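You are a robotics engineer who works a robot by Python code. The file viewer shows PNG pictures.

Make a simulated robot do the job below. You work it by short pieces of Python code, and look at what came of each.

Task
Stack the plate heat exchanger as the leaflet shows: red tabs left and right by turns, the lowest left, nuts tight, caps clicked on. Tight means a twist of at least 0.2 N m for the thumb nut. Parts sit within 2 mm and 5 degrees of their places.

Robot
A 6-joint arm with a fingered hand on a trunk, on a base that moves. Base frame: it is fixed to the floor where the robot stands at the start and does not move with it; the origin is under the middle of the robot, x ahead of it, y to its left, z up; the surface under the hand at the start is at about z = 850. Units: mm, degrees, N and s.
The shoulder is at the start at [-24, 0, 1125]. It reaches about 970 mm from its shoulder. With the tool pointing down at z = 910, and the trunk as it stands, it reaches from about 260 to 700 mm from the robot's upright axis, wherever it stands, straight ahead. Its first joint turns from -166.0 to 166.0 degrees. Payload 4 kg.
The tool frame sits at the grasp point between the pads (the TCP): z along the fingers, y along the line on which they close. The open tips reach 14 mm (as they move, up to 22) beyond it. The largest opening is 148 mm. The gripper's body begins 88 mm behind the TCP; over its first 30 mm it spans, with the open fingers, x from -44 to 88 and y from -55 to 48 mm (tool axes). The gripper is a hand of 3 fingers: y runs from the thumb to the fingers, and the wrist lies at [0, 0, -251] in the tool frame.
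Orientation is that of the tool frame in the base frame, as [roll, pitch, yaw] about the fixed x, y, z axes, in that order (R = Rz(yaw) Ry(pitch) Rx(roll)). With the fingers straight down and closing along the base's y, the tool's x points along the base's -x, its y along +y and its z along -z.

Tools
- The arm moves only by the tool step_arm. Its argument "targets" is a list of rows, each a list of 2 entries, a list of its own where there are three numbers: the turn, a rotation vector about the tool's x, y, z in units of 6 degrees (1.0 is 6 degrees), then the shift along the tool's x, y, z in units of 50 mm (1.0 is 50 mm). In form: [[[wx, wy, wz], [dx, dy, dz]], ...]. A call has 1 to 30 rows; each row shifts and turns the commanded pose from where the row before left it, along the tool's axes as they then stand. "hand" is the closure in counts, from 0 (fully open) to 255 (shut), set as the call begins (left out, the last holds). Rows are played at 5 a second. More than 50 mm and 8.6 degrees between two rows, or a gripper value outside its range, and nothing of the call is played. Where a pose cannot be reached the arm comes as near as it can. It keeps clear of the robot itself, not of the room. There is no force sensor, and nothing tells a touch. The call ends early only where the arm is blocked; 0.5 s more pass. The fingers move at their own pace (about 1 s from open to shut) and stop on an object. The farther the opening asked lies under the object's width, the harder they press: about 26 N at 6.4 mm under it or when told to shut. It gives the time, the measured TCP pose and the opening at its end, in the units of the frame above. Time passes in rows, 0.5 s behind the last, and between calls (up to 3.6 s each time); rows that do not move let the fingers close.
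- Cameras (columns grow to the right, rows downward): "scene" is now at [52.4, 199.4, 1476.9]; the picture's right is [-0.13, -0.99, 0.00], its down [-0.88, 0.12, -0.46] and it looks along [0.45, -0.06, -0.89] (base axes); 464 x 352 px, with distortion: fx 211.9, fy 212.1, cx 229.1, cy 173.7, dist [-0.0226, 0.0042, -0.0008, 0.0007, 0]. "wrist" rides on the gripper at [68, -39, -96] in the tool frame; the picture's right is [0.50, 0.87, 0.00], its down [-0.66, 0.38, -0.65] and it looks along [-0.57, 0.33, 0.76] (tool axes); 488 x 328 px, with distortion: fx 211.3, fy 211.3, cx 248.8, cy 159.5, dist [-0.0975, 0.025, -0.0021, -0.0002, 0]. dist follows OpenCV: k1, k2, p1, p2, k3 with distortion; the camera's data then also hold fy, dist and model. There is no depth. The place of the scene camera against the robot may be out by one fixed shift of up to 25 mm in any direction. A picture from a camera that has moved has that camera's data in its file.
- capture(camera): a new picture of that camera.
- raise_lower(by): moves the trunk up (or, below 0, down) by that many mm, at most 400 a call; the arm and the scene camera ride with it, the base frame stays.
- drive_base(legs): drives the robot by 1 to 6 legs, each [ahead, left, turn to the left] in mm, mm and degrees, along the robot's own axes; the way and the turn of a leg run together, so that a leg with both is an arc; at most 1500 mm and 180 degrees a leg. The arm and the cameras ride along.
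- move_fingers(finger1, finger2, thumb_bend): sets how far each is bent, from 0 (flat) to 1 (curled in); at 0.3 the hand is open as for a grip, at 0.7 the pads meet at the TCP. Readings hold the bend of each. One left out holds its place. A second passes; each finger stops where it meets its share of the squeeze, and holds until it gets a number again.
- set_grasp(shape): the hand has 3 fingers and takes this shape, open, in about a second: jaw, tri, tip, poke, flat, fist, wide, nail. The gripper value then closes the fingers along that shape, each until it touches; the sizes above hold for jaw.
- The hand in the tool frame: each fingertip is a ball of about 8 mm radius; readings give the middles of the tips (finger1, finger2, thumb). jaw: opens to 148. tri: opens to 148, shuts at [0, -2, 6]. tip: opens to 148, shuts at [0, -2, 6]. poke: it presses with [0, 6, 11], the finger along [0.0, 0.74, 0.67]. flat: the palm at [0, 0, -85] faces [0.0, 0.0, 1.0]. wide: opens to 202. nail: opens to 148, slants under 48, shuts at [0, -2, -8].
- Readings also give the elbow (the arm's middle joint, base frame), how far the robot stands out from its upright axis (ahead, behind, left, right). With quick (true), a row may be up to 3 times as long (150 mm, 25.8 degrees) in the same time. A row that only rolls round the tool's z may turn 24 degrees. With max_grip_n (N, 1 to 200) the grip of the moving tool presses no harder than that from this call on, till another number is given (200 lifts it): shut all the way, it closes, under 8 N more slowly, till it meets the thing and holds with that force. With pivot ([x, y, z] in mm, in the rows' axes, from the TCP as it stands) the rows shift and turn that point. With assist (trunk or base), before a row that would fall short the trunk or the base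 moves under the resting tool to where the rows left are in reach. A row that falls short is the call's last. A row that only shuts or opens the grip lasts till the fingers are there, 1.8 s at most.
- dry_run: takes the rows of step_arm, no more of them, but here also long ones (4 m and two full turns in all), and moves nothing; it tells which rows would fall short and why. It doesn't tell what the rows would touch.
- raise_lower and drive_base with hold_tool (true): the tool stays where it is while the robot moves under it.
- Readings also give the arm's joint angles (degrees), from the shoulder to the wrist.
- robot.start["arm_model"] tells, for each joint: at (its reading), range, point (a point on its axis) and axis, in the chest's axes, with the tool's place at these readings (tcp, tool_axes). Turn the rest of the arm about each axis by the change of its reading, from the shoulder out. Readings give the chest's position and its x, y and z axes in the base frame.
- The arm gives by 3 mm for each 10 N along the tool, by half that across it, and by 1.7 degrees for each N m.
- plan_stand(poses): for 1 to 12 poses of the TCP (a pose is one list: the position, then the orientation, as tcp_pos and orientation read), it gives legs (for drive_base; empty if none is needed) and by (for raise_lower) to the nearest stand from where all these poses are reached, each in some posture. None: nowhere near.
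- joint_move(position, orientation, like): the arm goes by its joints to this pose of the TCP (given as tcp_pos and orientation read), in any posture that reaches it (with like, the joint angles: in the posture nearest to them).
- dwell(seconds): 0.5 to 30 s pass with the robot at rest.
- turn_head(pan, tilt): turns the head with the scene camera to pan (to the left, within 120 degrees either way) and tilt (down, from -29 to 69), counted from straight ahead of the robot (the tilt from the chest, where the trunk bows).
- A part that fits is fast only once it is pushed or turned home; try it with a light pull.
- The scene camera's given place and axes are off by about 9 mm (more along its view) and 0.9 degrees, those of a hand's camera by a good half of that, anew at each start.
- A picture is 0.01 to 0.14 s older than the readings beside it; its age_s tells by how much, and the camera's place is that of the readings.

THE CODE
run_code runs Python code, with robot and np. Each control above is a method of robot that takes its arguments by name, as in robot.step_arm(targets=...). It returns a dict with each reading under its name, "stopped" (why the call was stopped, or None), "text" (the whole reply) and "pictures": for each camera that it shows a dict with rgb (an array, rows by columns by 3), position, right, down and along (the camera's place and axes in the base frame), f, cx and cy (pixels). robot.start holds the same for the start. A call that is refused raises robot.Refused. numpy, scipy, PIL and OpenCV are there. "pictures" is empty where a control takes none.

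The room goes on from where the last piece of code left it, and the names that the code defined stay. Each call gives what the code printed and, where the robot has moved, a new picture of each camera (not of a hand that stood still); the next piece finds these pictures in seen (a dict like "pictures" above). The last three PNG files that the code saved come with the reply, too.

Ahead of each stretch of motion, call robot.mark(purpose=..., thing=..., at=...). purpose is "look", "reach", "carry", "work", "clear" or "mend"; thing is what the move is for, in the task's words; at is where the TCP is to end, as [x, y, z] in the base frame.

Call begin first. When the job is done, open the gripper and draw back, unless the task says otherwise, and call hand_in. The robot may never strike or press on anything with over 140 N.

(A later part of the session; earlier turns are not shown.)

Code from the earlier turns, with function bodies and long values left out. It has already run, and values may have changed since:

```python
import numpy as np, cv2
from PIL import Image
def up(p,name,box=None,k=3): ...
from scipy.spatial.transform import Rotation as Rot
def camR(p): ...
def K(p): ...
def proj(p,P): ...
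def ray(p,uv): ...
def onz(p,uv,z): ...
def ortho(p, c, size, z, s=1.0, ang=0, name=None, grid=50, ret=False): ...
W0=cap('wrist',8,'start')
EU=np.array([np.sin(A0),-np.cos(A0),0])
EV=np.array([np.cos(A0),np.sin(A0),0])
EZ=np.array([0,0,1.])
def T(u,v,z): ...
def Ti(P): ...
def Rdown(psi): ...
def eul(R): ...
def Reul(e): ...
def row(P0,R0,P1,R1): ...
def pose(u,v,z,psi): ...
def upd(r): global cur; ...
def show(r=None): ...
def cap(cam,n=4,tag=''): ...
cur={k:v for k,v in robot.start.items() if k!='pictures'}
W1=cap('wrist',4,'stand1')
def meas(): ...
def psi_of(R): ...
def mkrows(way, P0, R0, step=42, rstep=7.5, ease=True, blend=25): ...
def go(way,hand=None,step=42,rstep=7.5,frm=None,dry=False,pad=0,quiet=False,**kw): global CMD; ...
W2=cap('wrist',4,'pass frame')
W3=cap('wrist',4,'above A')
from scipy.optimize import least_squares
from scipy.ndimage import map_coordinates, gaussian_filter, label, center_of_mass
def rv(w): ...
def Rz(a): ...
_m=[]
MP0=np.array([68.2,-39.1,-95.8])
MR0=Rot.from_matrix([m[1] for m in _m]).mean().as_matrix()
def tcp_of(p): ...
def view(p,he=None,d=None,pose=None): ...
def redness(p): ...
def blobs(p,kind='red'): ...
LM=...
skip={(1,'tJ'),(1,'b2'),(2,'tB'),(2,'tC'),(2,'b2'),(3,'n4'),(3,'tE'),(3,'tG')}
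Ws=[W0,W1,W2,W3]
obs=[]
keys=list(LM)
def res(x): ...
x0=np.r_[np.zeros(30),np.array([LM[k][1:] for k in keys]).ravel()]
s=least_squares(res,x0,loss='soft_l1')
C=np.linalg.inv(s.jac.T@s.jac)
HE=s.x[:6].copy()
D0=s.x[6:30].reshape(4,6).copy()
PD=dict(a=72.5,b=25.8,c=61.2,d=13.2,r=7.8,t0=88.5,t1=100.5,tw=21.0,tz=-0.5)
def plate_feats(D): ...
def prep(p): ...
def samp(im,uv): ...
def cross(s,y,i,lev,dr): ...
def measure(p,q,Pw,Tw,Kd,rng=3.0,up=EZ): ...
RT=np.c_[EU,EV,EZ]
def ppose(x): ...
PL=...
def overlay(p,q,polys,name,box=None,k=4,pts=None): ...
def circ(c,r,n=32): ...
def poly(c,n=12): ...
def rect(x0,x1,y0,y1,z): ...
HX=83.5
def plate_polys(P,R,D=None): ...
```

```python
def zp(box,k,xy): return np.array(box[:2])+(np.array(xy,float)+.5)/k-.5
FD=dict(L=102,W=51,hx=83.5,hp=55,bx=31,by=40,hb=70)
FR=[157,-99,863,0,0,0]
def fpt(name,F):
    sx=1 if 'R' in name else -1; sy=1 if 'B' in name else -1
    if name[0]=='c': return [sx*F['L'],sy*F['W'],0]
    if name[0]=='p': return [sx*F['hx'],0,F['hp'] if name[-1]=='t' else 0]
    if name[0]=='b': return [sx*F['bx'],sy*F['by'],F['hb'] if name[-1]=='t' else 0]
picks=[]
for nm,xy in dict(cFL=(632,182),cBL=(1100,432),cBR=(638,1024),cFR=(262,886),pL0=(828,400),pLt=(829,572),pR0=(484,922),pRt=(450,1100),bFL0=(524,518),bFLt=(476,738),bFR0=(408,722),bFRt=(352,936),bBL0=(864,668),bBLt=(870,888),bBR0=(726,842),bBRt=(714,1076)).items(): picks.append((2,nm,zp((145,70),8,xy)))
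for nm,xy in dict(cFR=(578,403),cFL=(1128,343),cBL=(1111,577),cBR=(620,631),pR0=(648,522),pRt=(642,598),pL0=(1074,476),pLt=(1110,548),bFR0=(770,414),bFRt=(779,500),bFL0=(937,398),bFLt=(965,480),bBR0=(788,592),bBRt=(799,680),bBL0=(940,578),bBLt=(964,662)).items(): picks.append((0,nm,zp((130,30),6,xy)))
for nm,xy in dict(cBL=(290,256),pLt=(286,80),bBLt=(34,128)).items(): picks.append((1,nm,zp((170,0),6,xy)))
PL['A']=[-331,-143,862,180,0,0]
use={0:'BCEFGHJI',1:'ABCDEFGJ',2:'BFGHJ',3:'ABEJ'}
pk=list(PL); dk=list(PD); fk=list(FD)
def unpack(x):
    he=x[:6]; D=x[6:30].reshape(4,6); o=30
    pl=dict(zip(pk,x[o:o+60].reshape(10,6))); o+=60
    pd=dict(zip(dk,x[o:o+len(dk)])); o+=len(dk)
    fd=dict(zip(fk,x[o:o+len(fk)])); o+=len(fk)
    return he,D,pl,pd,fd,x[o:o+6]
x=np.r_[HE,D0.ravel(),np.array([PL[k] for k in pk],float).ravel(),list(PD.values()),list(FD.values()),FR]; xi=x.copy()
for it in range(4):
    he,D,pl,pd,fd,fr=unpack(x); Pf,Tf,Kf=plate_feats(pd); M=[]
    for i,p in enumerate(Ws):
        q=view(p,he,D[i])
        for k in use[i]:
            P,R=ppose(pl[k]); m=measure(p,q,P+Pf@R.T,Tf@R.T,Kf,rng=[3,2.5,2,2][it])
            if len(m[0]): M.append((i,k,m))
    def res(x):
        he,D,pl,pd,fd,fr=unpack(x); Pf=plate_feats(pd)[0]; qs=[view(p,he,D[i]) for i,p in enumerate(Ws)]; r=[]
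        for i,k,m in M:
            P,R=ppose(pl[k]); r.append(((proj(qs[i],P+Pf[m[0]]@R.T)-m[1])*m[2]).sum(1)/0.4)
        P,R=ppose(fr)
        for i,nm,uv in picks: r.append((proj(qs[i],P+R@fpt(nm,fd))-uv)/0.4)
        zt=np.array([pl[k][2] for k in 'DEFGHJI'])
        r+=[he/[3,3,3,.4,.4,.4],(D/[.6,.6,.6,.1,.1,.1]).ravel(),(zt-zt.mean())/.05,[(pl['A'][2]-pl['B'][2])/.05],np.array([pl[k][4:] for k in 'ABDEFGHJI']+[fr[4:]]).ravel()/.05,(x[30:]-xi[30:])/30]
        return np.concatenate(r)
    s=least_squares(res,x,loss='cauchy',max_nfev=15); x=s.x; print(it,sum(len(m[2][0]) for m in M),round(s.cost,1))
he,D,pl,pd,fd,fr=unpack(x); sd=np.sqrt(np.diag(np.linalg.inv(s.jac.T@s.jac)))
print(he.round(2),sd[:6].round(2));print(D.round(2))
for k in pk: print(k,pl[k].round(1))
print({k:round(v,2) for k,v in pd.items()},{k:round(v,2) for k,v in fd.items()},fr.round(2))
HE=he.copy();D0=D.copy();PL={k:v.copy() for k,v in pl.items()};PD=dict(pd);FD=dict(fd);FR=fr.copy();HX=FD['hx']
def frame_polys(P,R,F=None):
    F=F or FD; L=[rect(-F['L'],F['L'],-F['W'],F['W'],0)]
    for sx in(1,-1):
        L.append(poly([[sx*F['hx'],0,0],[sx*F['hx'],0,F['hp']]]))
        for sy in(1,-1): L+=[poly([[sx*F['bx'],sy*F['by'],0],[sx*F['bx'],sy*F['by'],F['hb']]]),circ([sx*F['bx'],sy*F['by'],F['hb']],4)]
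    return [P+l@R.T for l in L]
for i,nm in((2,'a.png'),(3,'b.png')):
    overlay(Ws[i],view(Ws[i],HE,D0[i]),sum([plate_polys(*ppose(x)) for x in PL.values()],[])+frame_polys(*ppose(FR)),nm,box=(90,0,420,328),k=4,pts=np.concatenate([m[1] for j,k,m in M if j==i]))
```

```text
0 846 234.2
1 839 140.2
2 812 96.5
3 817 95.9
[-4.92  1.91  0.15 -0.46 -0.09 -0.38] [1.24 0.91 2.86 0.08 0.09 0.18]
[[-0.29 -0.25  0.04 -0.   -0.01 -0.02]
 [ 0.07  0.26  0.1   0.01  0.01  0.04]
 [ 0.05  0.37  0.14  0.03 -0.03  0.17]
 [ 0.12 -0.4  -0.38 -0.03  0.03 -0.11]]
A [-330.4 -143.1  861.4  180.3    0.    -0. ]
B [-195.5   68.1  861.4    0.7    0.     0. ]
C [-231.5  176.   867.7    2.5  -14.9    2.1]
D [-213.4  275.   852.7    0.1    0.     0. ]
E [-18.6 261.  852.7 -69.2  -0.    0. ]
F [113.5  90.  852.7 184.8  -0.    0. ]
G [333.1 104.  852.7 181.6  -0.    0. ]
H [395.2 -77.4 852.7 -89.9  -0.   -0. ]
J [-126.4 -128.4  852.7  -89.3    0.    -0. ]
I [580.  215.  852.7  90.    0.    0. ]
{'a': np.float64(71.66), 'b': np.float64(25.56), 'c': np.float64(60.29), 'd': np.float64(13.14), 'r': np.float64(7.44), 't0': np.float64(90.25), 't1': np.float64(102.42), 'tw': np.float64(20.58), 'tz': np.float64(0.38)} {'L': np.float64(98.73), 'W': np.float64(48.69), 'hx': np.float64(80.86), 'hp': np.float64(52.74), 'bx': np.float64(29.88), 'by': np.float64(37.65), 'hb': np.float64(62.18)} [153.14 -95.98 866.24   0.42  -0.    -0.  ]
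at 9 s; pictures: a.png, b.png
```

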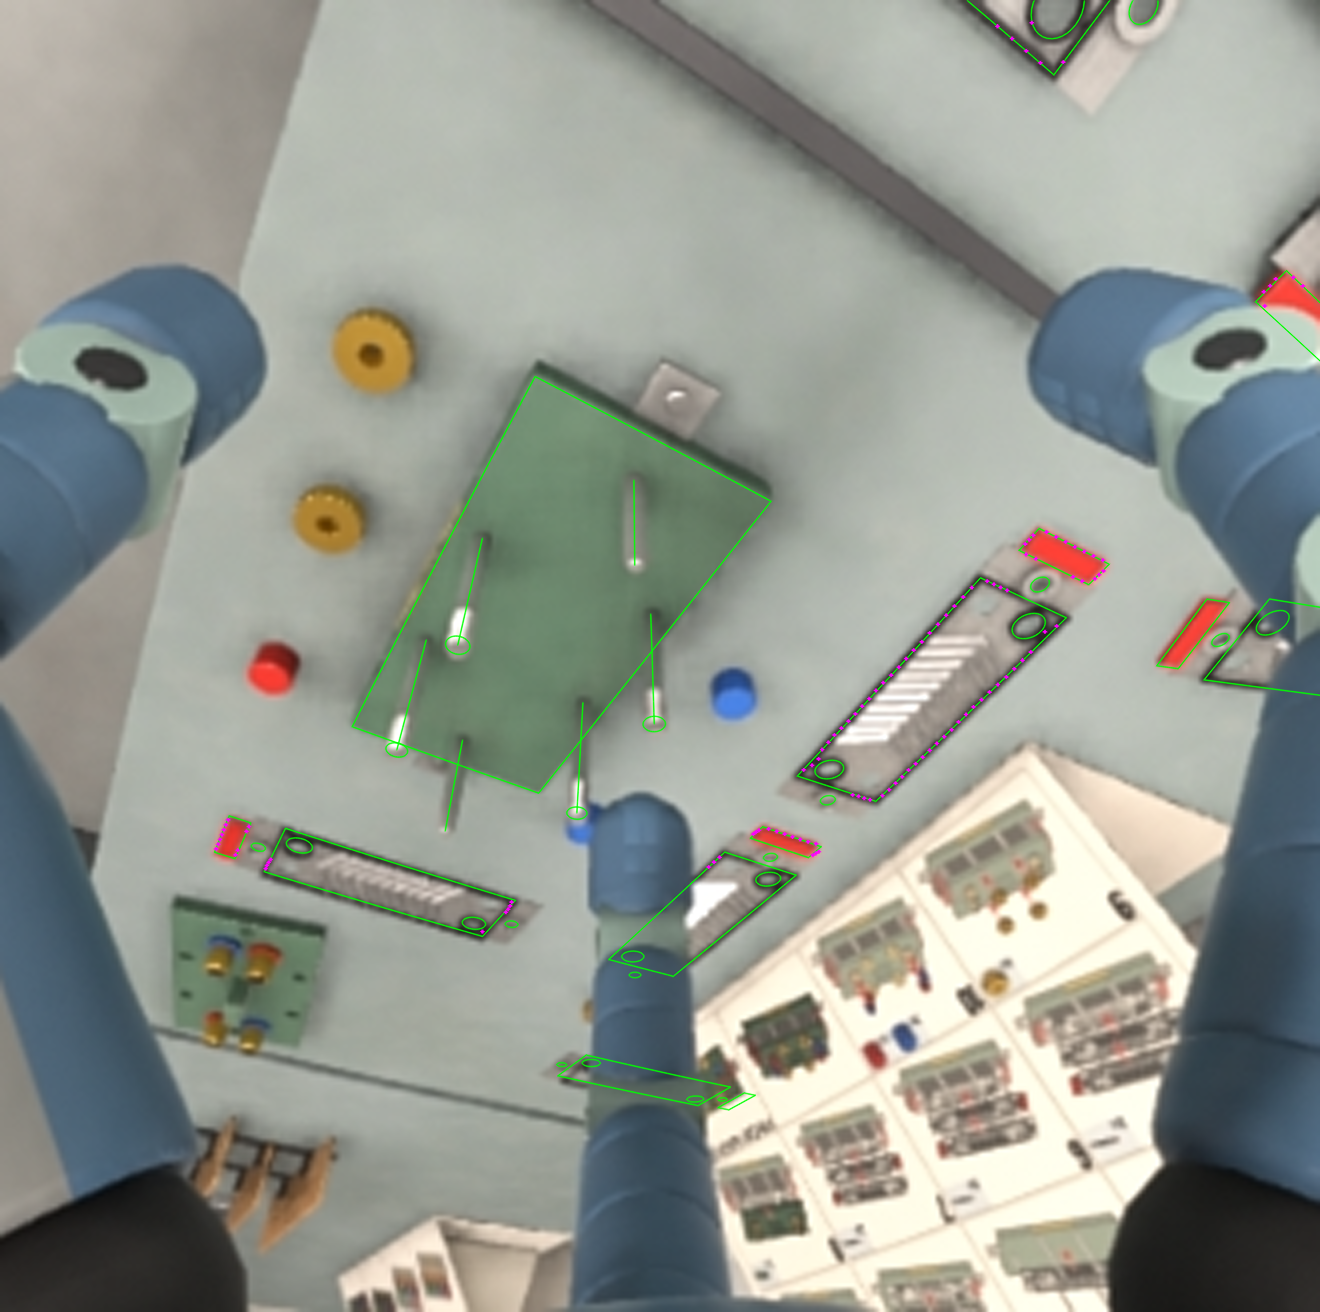

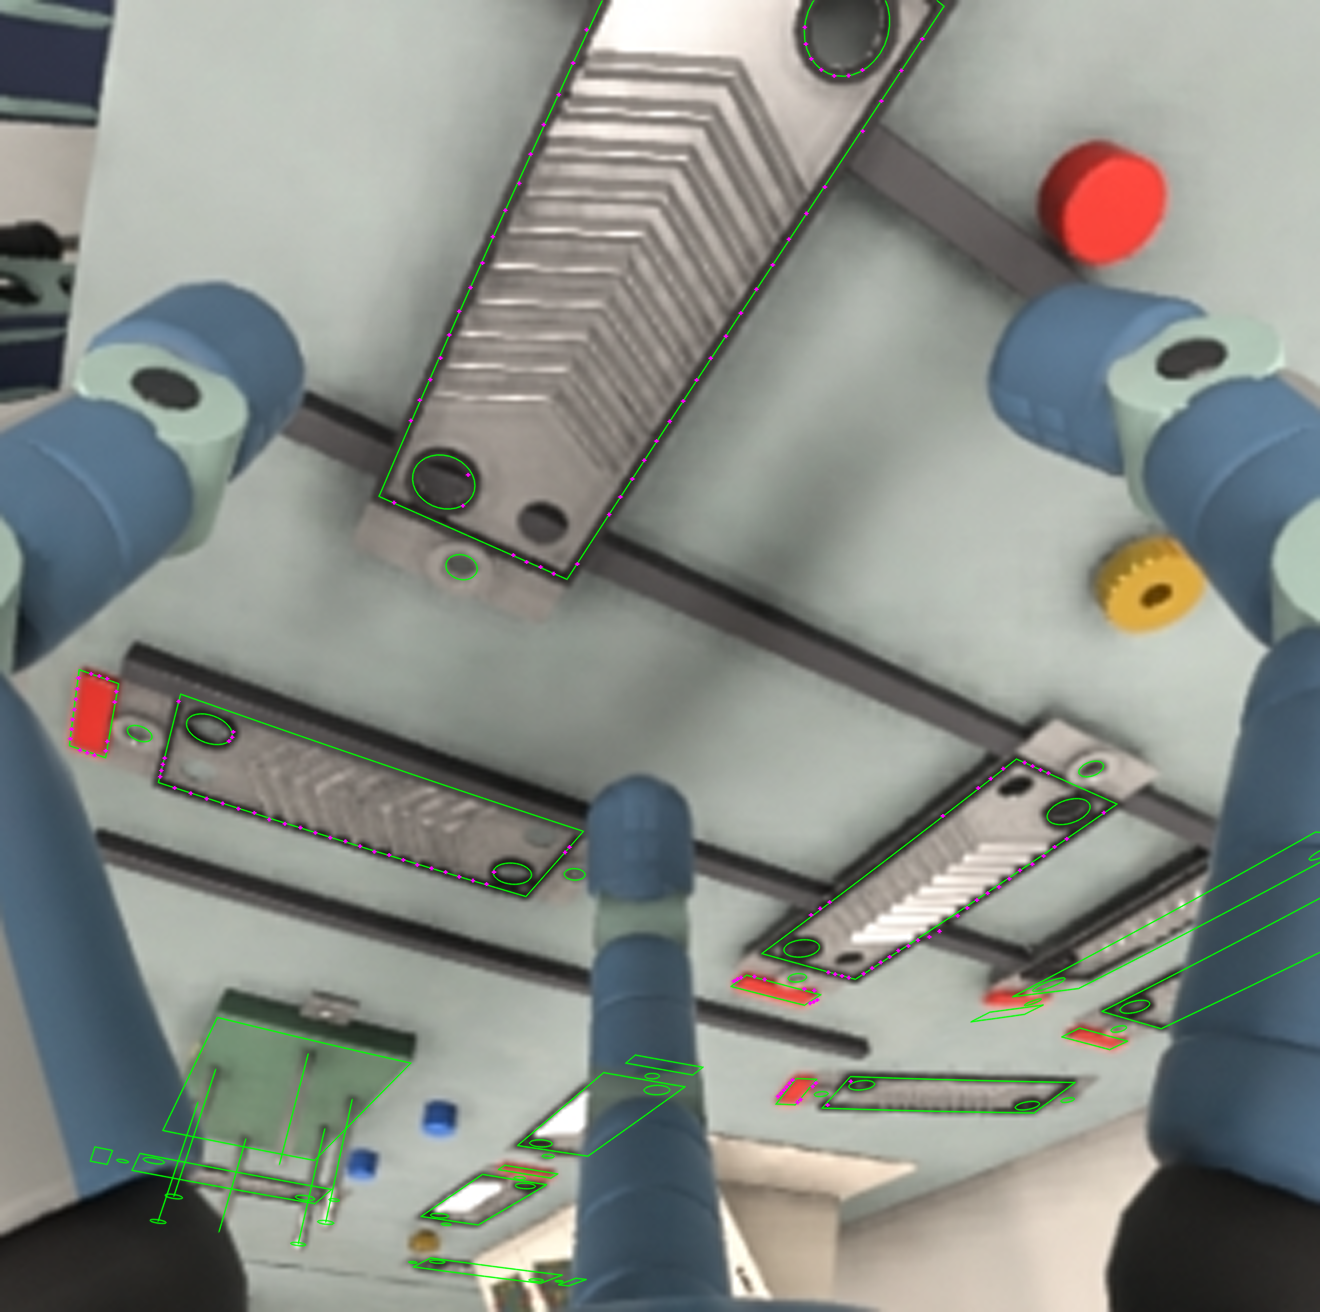

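```python
def toolview(p,he=None): return view(p,he,pose=(np.zeros(3),np.eye(3)))
def sph(q,c,r):
    c=np.array(c,float); d=c-q['position']; L=np.linalg.norm(d); d/=L; a=np.cross(d,[0,0.3,1]);a/=np.linalg.norm(a);b=np.cross(d,a)
    t=np.linspace(0,2*np.pi,60); rr=r*np.sqrt(1-(r/L)**2)
    return c-d*r*r/L+rr*(np.cos(t)[:,None]*a+np.sin(t)[:,None]*b)
def tipsr(r,z=6): return [[r*.866,r*.5,z],[-r*.866,r*.5,z],[0,-r,z]]
for p,r_,nm in((W3,60,'a.png'),(W0,82,'b.png')):
    q=toolview(p); overlay(p,q,[sph(q,c,8) for c in tipsr(r_)],nm,box=(40,30,460,250),k=3.6)
```

```text
at 9 s; pictures: a.png, b.png
```

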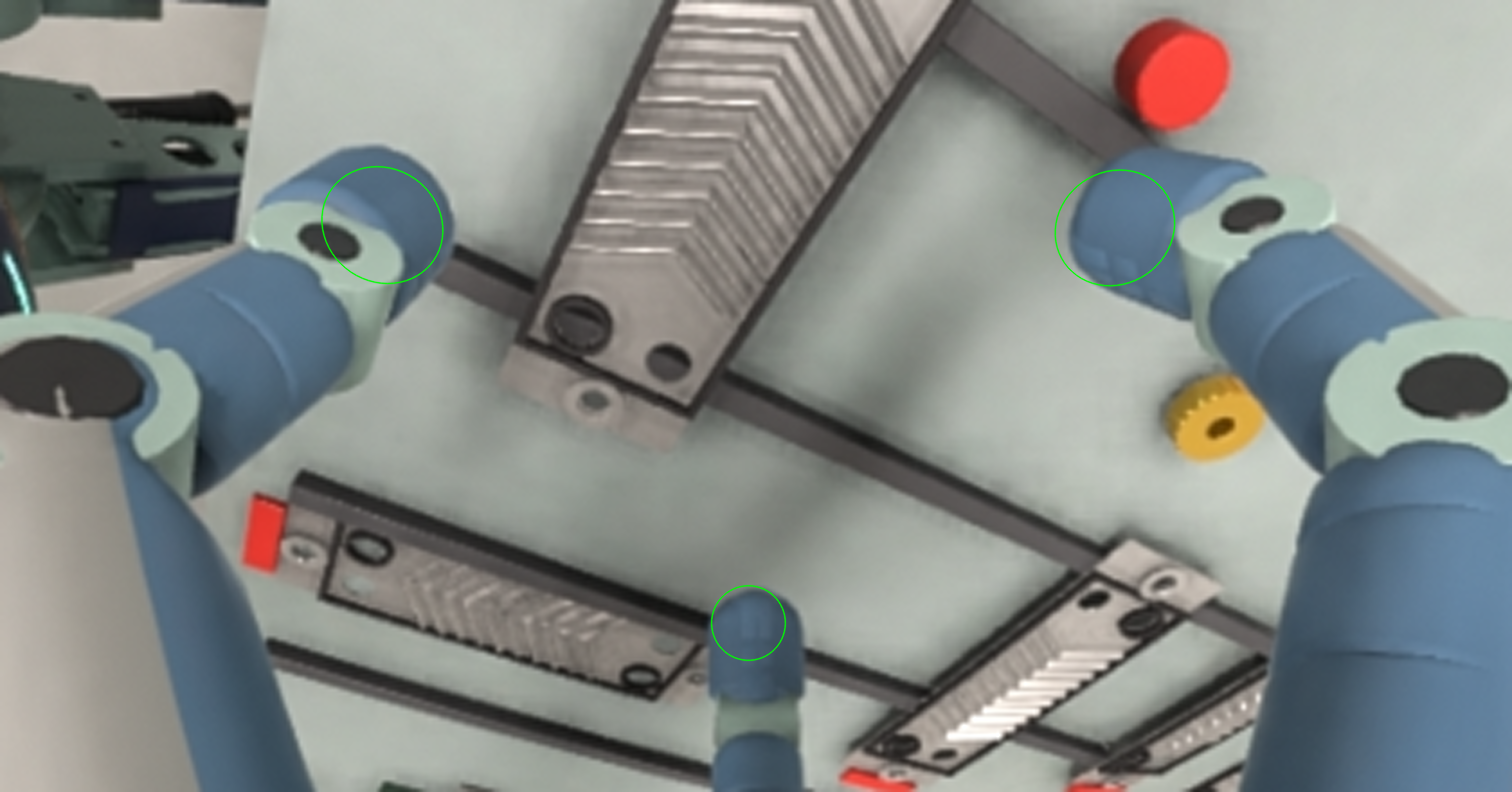

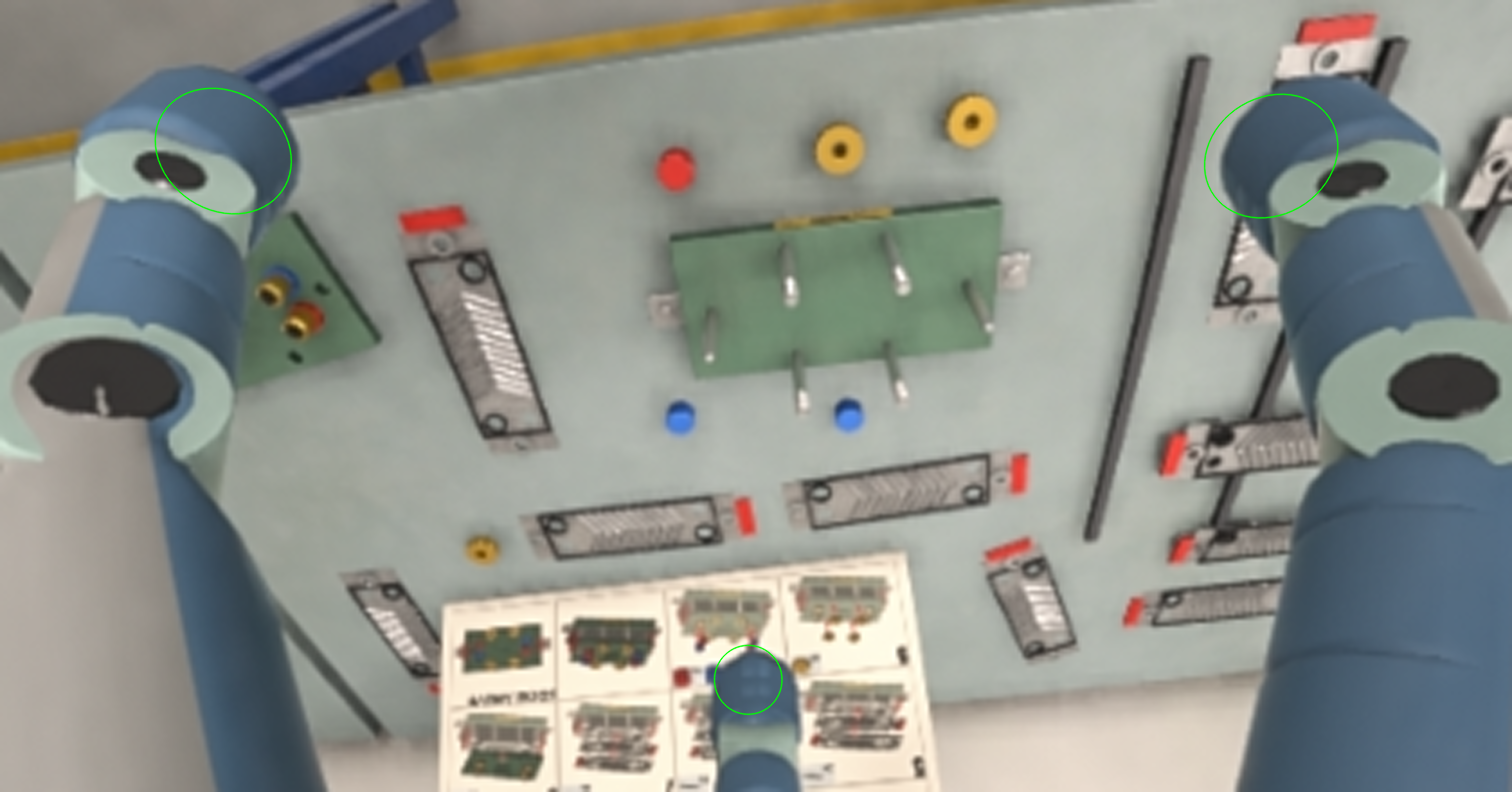

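```python
def f2line(p,rows):
    out=[]; f=p['rgbf']
    for y in rows:
        pr=(f[y-1:y+2,:,2]-f[y-1:y+2,:,0]).mean(0)[225:280]; c=pr[20:32].mean()
        if c<20: continue
        e=[]
        for dr in(-1,1):
            side=pr[:5].mean() if dr<0 else pr[-5:].mean(); e.append(cross(np.arange(225,280.),-pr,26,-(c+side)/2,dr))
        if None not in e: out.append((np.mean(e),y,e[1]-e[0]))
    return np.array(out)
F2=np.concatenate([f2line(W1,range(222,326,4)),f2line(W2,range(205,326,6))]); print(F2.round(1)[::3].tolist())
nf2=np.array([.5,.866,0])
def f2res(he):
    q=toolview(W1,he); d=ray(q,F2[:,:2]); L=np.interp(F2[:,1],[200,330],[165,130])
    return ((q['position']+d*L[:,None])@nf2)
print(f2res(HE).round(1))
_res=res
s=least_squares(lambda x:np.r_[_res(x),f2res(x[:6])/0.6],x,loss='cauchy',max_nfev=20); x=s.x
he,D,pl,pd,fd,fr=unpack(x); sd=np.sqrt(np.diag(np.linalg.inv(s.jac.T@s.jac)))
print(s.cost,he.round(2),sd[:6].round(2));print(D.round(2)); print(f2res(he).round(1))
for k in pk: print(k,pl[k].round(1))
print({k:round(float(v),2) for k,v in pd.items()},{k:round(float(v),2) for k,v in fd.items()},fr.round(2))
HE=he.copy();D0=D.copy();PL={k:v.copy() for k,v in pl.items()};PD=dict(pd);FD=dict(fd);FR=fr.copy();HX=FD['hx']
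q=view(W3,HE,D0[3]); ortho(q,T(*PL['A'][:3]),(260,160),860,5,37,'b.png',20)
```

```text
[[249.6, 222.0, 23.3], [250.1, 242.0, 20.8], [250.5, 254.0, 24.7], [251.2, 278.0, 27.5], [251.8, 290.0, 32.7], [252.2, 302.0, 35.5], [252.8, 314.0, 38.0], [246.1, 205.0, 28.3], [249.4, 223.0, 25.4], [250.5, 253.0, 24.0], [252.8, 277.0, 22.6], [250.7, 295.0, 32.9], [251.7, 313.0, 38.0]]
[ 1.6  1.7  1.6  1.8  2.   2.   2.   2.   2.   2.2  2.3  2.4  2.4  2.4  2.5  2.5  2.6  2.6  2.7  2.6  2.6 -1.   0.3  1.6  1.4  2.   2.3  2.   1.6  1.6  3.2  2.1  2.
  1.8  1.9  1.9  2.1  2.3  2. ]
106.00571288853955 [-6.45 -0.13  0.11 -0.51 -0.02 -0.57] [1.29 0.66 2.86 0.08 0.09 0.19]
[[-0.23 -0.12 -0.04 -0.01 -0.03 -0.01]
 [-1.17  0.    0.34 -0.03  0.01  0.05]
 [ 0.84  1.07  0.04 -0.   -0.04  0.16]
 [ 0.17 -0.15 -0.36 -0.04  0.03 -0.12]]
[-0.4 -0.3 -0.3 -0.2 -0.  -0.  -0.  -0.  -0.   0.1  0.2  0.3  0.3  0.4  0.4  0.5  0.5  0.6  0.6  0.6  0.5 -3.  -1.6 -0.4 -0.5 -0.   0.3 -0.  -0.4 -0.4  1.2  0.  -0.1
 -0.3 -0.2 -0.2  0.1  0.2 -0.1]
A [-329.4 -144.6  861.4  180.5    0.    -0. ]
B [-195.    67.1  861.4    0.9    0.     0. ]
C [-231.3  175.   867.5    2.7  -14.8    2.1]
D [-213.5  275.   852.6    0.2    0.     0. ]
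E [-18.7 260.5 852.6 -69.   -0.    0. ]
F [114.   90.  852.6 185.   -0.    0. ]
G [333.5 104.6 852.6 181.8   0.   -0. ]
H [396.2 -76.7 852.6 -89.7  -0.   -0. ]
J [-125.4 -129.3  852.6  -89.1    0.    -0. ]
I [580.  215.  852.6  90.   -0.    0. ]
{'a': 71.66, 'b': 25.56, 'c': 60.27, 'd': 13.14, 'r': 7.44, 't0': 90.25, 't1': 102.43, 'tw': 20.58, 'tz': 0.38} {'L': 98.79, 'W': 48.76, 'hx': 80.92, 'hp': 52.81, 'bx': 29.92, 'by': 37.69, 'hb': 62.29} [154.31 -95.99 865.92   0.6   -0.     0.  ]
at 9 s; pictures: b.png
```

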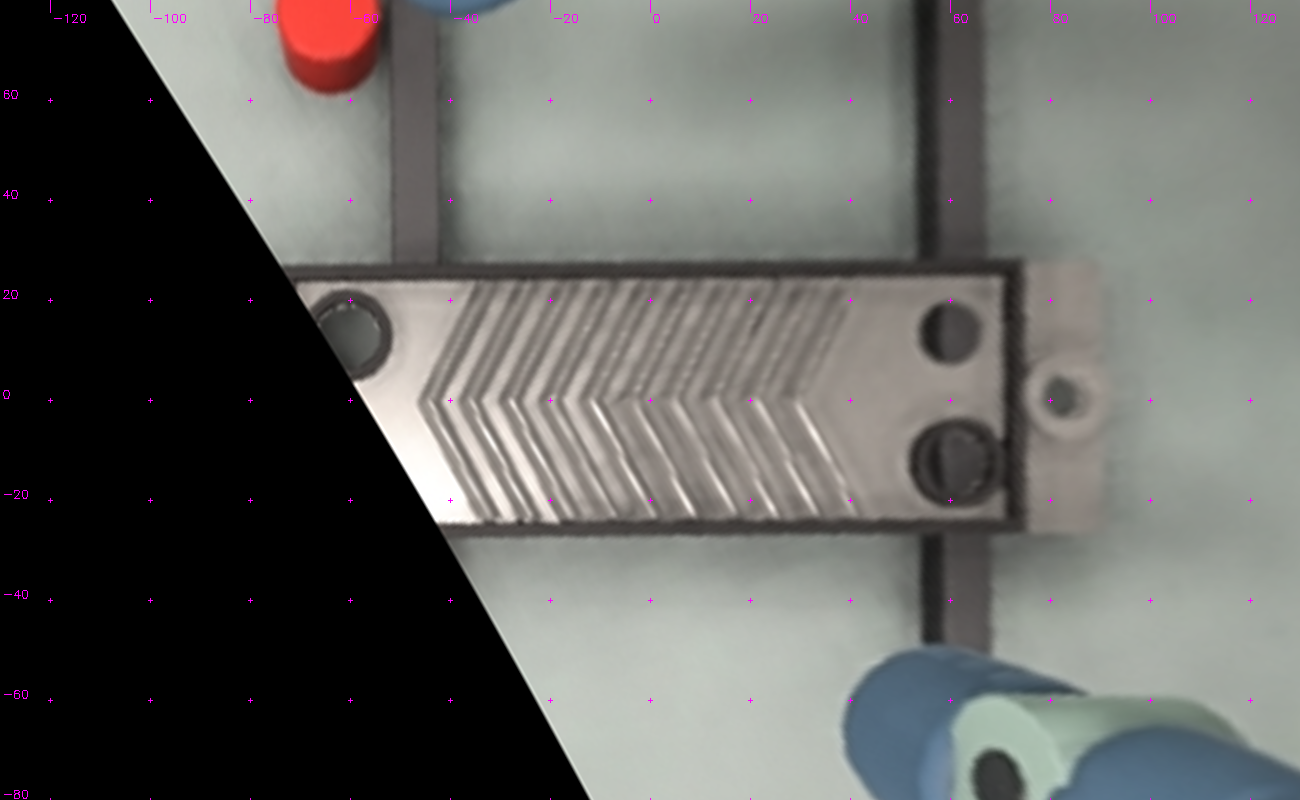

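```python
def fit_plate(p,P0,R0,prior=(20,20,3,10,.3,.3),rngs=(5,3,2,2),q=None,verbose=True,mask=None):
    q=q or view(p); Pf,Tf,Kf=plate_feats(PD); d=np.zeros(6)
    ps=lambda d:(P0+R0@d[:3],R0@rv([0,0,d[3]])@rv([d[4],d[5],0]))
    for g in rngs:
        P,R=ps(d); m=measure(p,q,P+Pf@R.T,Tf@R.T,Kf,rng=g,up=R[:,2])
        if mask is not None:
            kk=mask(Pf[m[0]]); m=tuple(a[kk] for a in m)
        def f(d):
            P,R=ps(d); return np.r_[((proj(q,P+Pf[m[0]]@R.T)-m[1])*m[2]).sum(1)/0.3,d/np.array(prior)]
        s=least_squares(f,d,loss='cauchy',f_scale=1.0 if g<4 else 4.); d=s.x
    sd=np.sqrt(np.diag(np.linalg.inv(s.jac.T@s.jac))); r=s.fun[:-6]*.3
    if verbose: print('plate fit n',len(r),'inl',(np.abs(r)<.6).sum(),'med',np.median(np.abs(r)).round(2),'d',d.round(2),'sd',sd.round(2))
    p['m']=m[1]
    return ps(d)
def uvz(P,R):
    Q=RT.T@R; return np.r_[Ti(P),np.degrees(np.arctan2(Q[1,0],Q[0,0])),np.degrees(np.arcsin(Q[2,1])),-np.degrees(np.arcsin(Q[2,0]))].round(2)
def hand_r(r): return int(round((82-r)/74*255*1.01))
def bend_r(r): return 0.3+(82-r)/185
def grasp_pose(P,R,psi_hint,off_x,off_y,z):
    # off_x, off_y: where the plate's middle is to lie in the tool frame
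    a=np.degrees(np.arctan2(R[1,1],R[0,1])); a=a+180*np.round((psi_hint-a)/180); Rt=Rdown(a)
    Pt=P-Rt@[off_x,off_y,0]; Pt[2]=z; return Pt,Rt
PA,RA=fit_plate(W3,*ppose(PL['A'])); print(uvz(PA,RA))
tg=grasp_pose(PA,RA,37,-8,-6.8,890)
robot.mark(purpose='reach',thing='first plate',at=list(tg[0]-[0,0,22]))
go(tg,hand=68,frm=W3['tcp'],step=25)
W=cap('wrist',4,'pre A'); PA2,RA2=fit_plate(W,PA,RA,rngs=(8,5,3,2,2)); print(uvz(PA2,RA2),Ti(W['tcp'][0]))
overlay(W,view(W),plate_polys(PA2,RA2),'a.png',k=3,pts=W['m'])
```

```text
plate fit n 50 inl 50 med 0.08 d [ 0.22 -0.    0.34  0.11 -0.02 -0.06] sd [0.1  0.07 0.29 0.09 0.28 0.23]
[-329.58 -144.64  861.73 -179.38   -0.02   -0.06]
t 9.8 stopped None tcp [106.4, 387.4, 890.5] uvz [-338.4 -137.7  890.5] ori [179.9, -0.2, 127.2] w 107.5 nail bend [0.41, 0.41, 0.42] 
 tips [[52.5, 30.7, 5.9], [-53.1, 31.1, 5.7], [0.7, -63.3, 6.3]] 
 q [-39.5, 21.1, 0.0, 128.8, -11.3, 24.4, 48.6] base [32.5, 31.8, 36.5] chest [-14.2, 1.6, 1128.5]
 err uvz [-0.74  0.26  0.5 ] rot [ 0.22  0.04 -0.42]
plate fit n 66 inl 58 med 0.09 d [-1.19  0.13 -0.16  0.02 -0.16  0.08] sd [0.12 0.06 0.21 0.07 0.32 0.15]
[-328.39 -144.75  861.57 -179.36   -0.18    0.02] [-338.2481878  -138.27229511  890.73662789]
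at 10 s; pictures: scene, wrist, a.png
```

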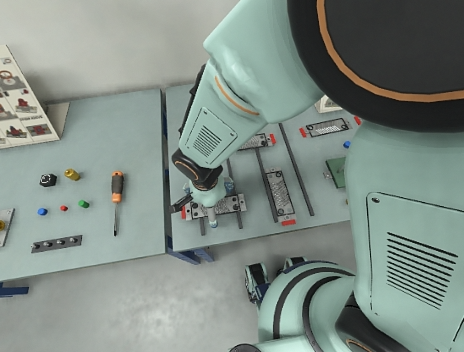

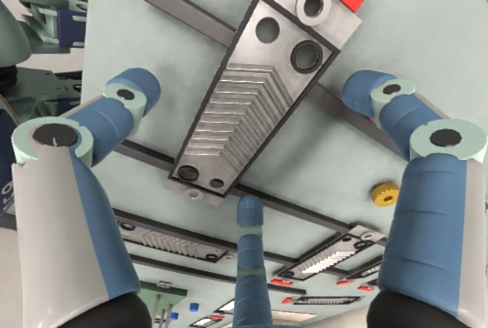

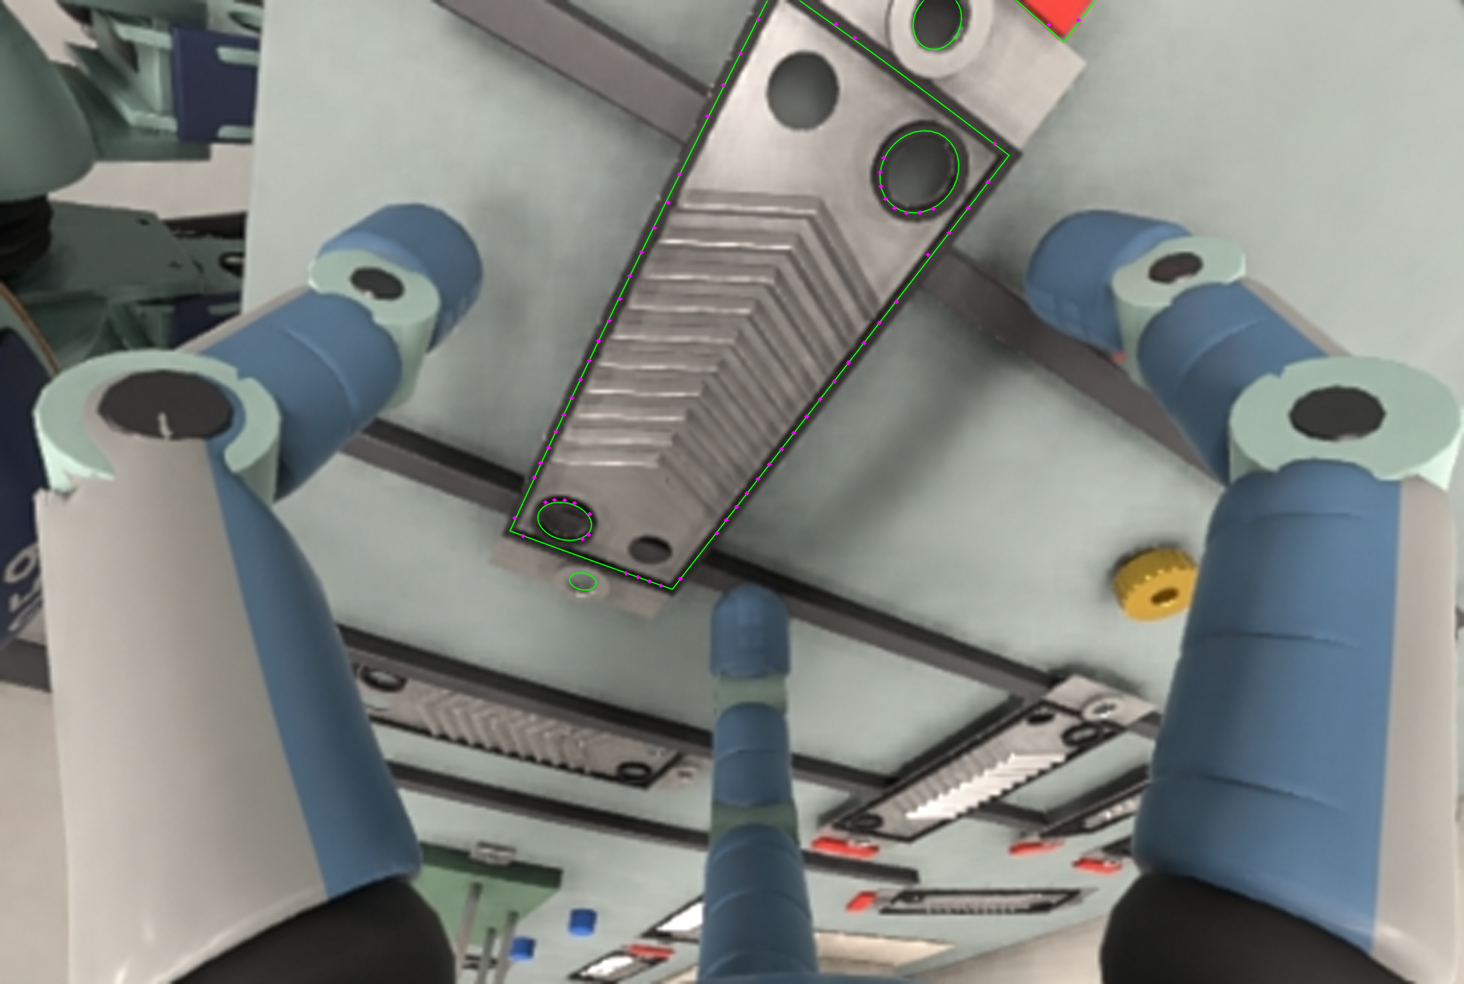

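```python
tg=grasp_pose(PA2,RA2,37,-8,-6.8,868)
go(tg,frm=W['tcp'],step=12)
robot.mark(purpose='reach',thing='first plate',at=list(tg[0]))
r=upd(robot.move_fingers(thumb_bend=0.6)); show()
W=cap('wrist',4,'grip A'); PA3,RA3=fit_plate(W,PA2-3*EV*-1,RA2,rngs=(8,5,3,2,2),prior=(20,20,5,10,3,3)); print(uvz(PA3,RA3),Ti(W['tcp'][0]))
def intool(p,P,R): Pt,Rt=p['tcp']; return Rt.T@(P-Pt),Rt.T@R
def fmt(P,R): return np.r_[P,np.degrees(np.arctan2(R[1,0],R[0,0])),np.degrees(np.arcsin(R[2,1])),np.degrees(np.arcsin(R[2,0]))].round(2)
IH=intool(W,PA3,RA3); print('in hand',fmt(*IH))
overlay(W,view(W),plate_polys(PA3,RA3),'a.png',k=3,pts=W['m'])
```

```text
t 10.8 stopped None tcp [106.8, 385.1, 868.8] uvz [-336.3 -138.7  868.8] ori [180.0, -0.2, 127.8] w 107.5 nail bend [0.41, 0.41, 0.42] 
 tips [[52.5, 30.7, 5.9], [-53.1, 31.1, 5.7], [0.7, -63.3, 6.3]] 
 q [-39.0, 24.3, 0.0, 129.1, -12.9, 21.0, 49.4] base [32.5, 31.8, 36.5] chest [-14.2, 1.7, 1128.5]
 err uvz [ 0.15 -0.69  0.8 ] rot [0.16 0.12 0.16]
t 12.0 stopped None tcp [106.6, 384.9, 868.4] uvz [-336.3 -139.   868.4] ori [179.9, -0.3, 127.7] w 69.2 fingers bend [0.38, 0.38, 0.61] 
 tips [[53.8, 41.1, 5.4], [-52.8, 41.0, 4.7], [-0.4, -22.4, 4.9]] 
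 q [-39.0, 24.3, 0.0, 129.2, -13.1, 20.8, 49.6] base [32.4, 31.8, 36.5] chest [-14.3, 1.5, 1128.5]
plate fit n 11 inl 9 med 0.05 d [ 0.22  0.15  2.03 -0.71  0.45 -1.14] sd [0.1  0.31 0.51 0.16 1.68 0.21]
[-328.61 -141.91  863.59  179.93    0.27   -1.12] [-336.46684656 -138.90089295  868.35256148]
in hand [-7.84 -3.11  4.71  0.79 -0.35 -0.83]
at 12 s; pictures: scene, wrist, a.png
```

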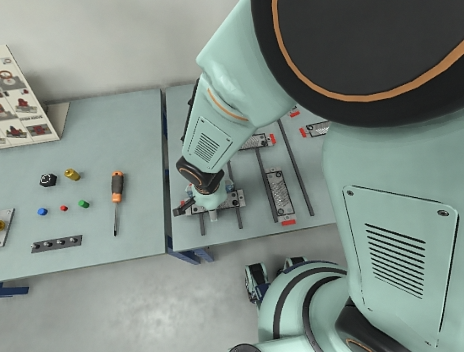

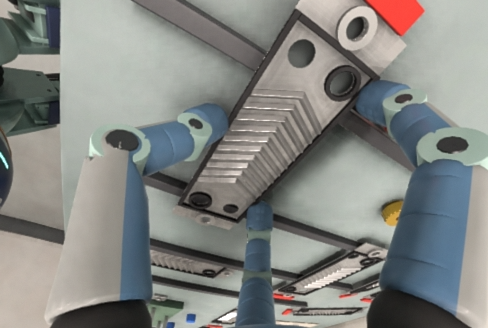

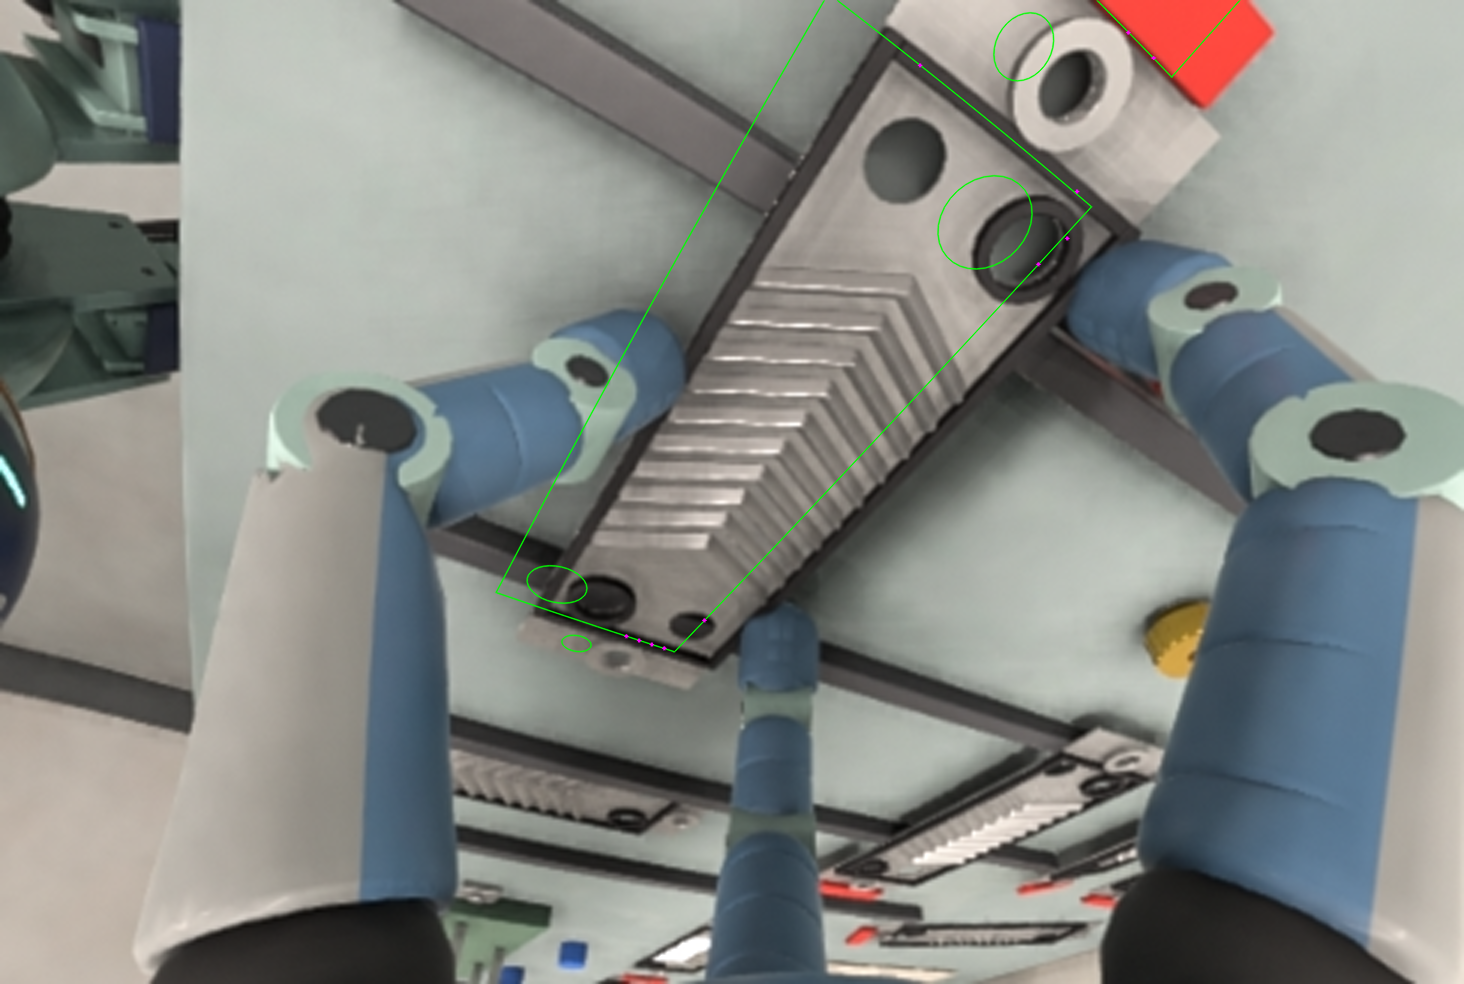

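```python
def darkscore(p,q,P,R):
    prep(p); Pf,Tf,Kf=plate_feats(PD); k=Kf!=1; Nn=np.cross(Tf[k],[0,0,1.])
    H,Wd=p['g'].shape; a=proj(q,P+Pf[k]@R.T); b=proj(q,P+(Pf[k]+3.5*Nn)@R.T); c=proj(q,P+(Pf[k]-3.5*Nn)@R.T)
    ok=(a[:,0]>1)&(a[:,0]<Wd-2)&(a[:,1]>1)&(a[:,1]<H-2)
    if 'gs' not in p: p['gs']=np.log(gaussian_filter(p['g'],1.0)+20)
    g=p['gs']; v=np.clip(np.minimum(samp(g,b),samp(g,c))-samp(g,a),-.1,.5)
    return (v*ok).sum()
def coarse(p,P0,R0,dx=8,dy=14,da=3,dz=0,q=None):
    q=q or view(p); best=(-1e9,)
    for a in np.arange(-da,da+.1,1.5):
        R=R0@Rz(a)
        for z in np.arange(-dz,dz+.1,3):
          for x_ in np.arange(-dx,dx+.1,2):
            for y_ in np.arange(-dy,dy+.1,1.5):
                P=P0+R0@[x_,y_,z]; s=darkscore(p,q,P,R)
                if s>best[0]: best=(s,P,R)
    return best[1:]
PA3,RA3=fit_plate(W,*coarse(W,PA2,RA2),rngs=(5,3,2,2),prior=(20,20,5,10,3,3)); print(uvz(PA3,RA3),Ti(W['tcp'][0]))
IH=intool(W,PA3,RA3); print('in hand',fmt(*IH))
q=view(W); Pt,Rt=W['tcp']
overlay(W,q,plate_polys(PA3,RA3)+[sph(q,Pt+Rt@c,8) for c in cur['fingertips']],'a.png',k=3,pts=W['m'])
up(W,'b.png',box=(290,0,430,130),k=9)
```

```text
plate fit n 55 inl 46 med 0.15 d [ 0.37 -0.54 -0.81 -0.24  0.59  1.14] sd [0.06 0.09 0.2  0.09 0.31 0.18]
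[-328.92 -130.21  860.8  -179.6     0.41    1.15] [-336.46684656 -138.90089295  868.35256148]
in hand [-7.69  8.58  7.52  0.32 -0.49  1.45]
at 12 s; pictures: a.png, b.png
```

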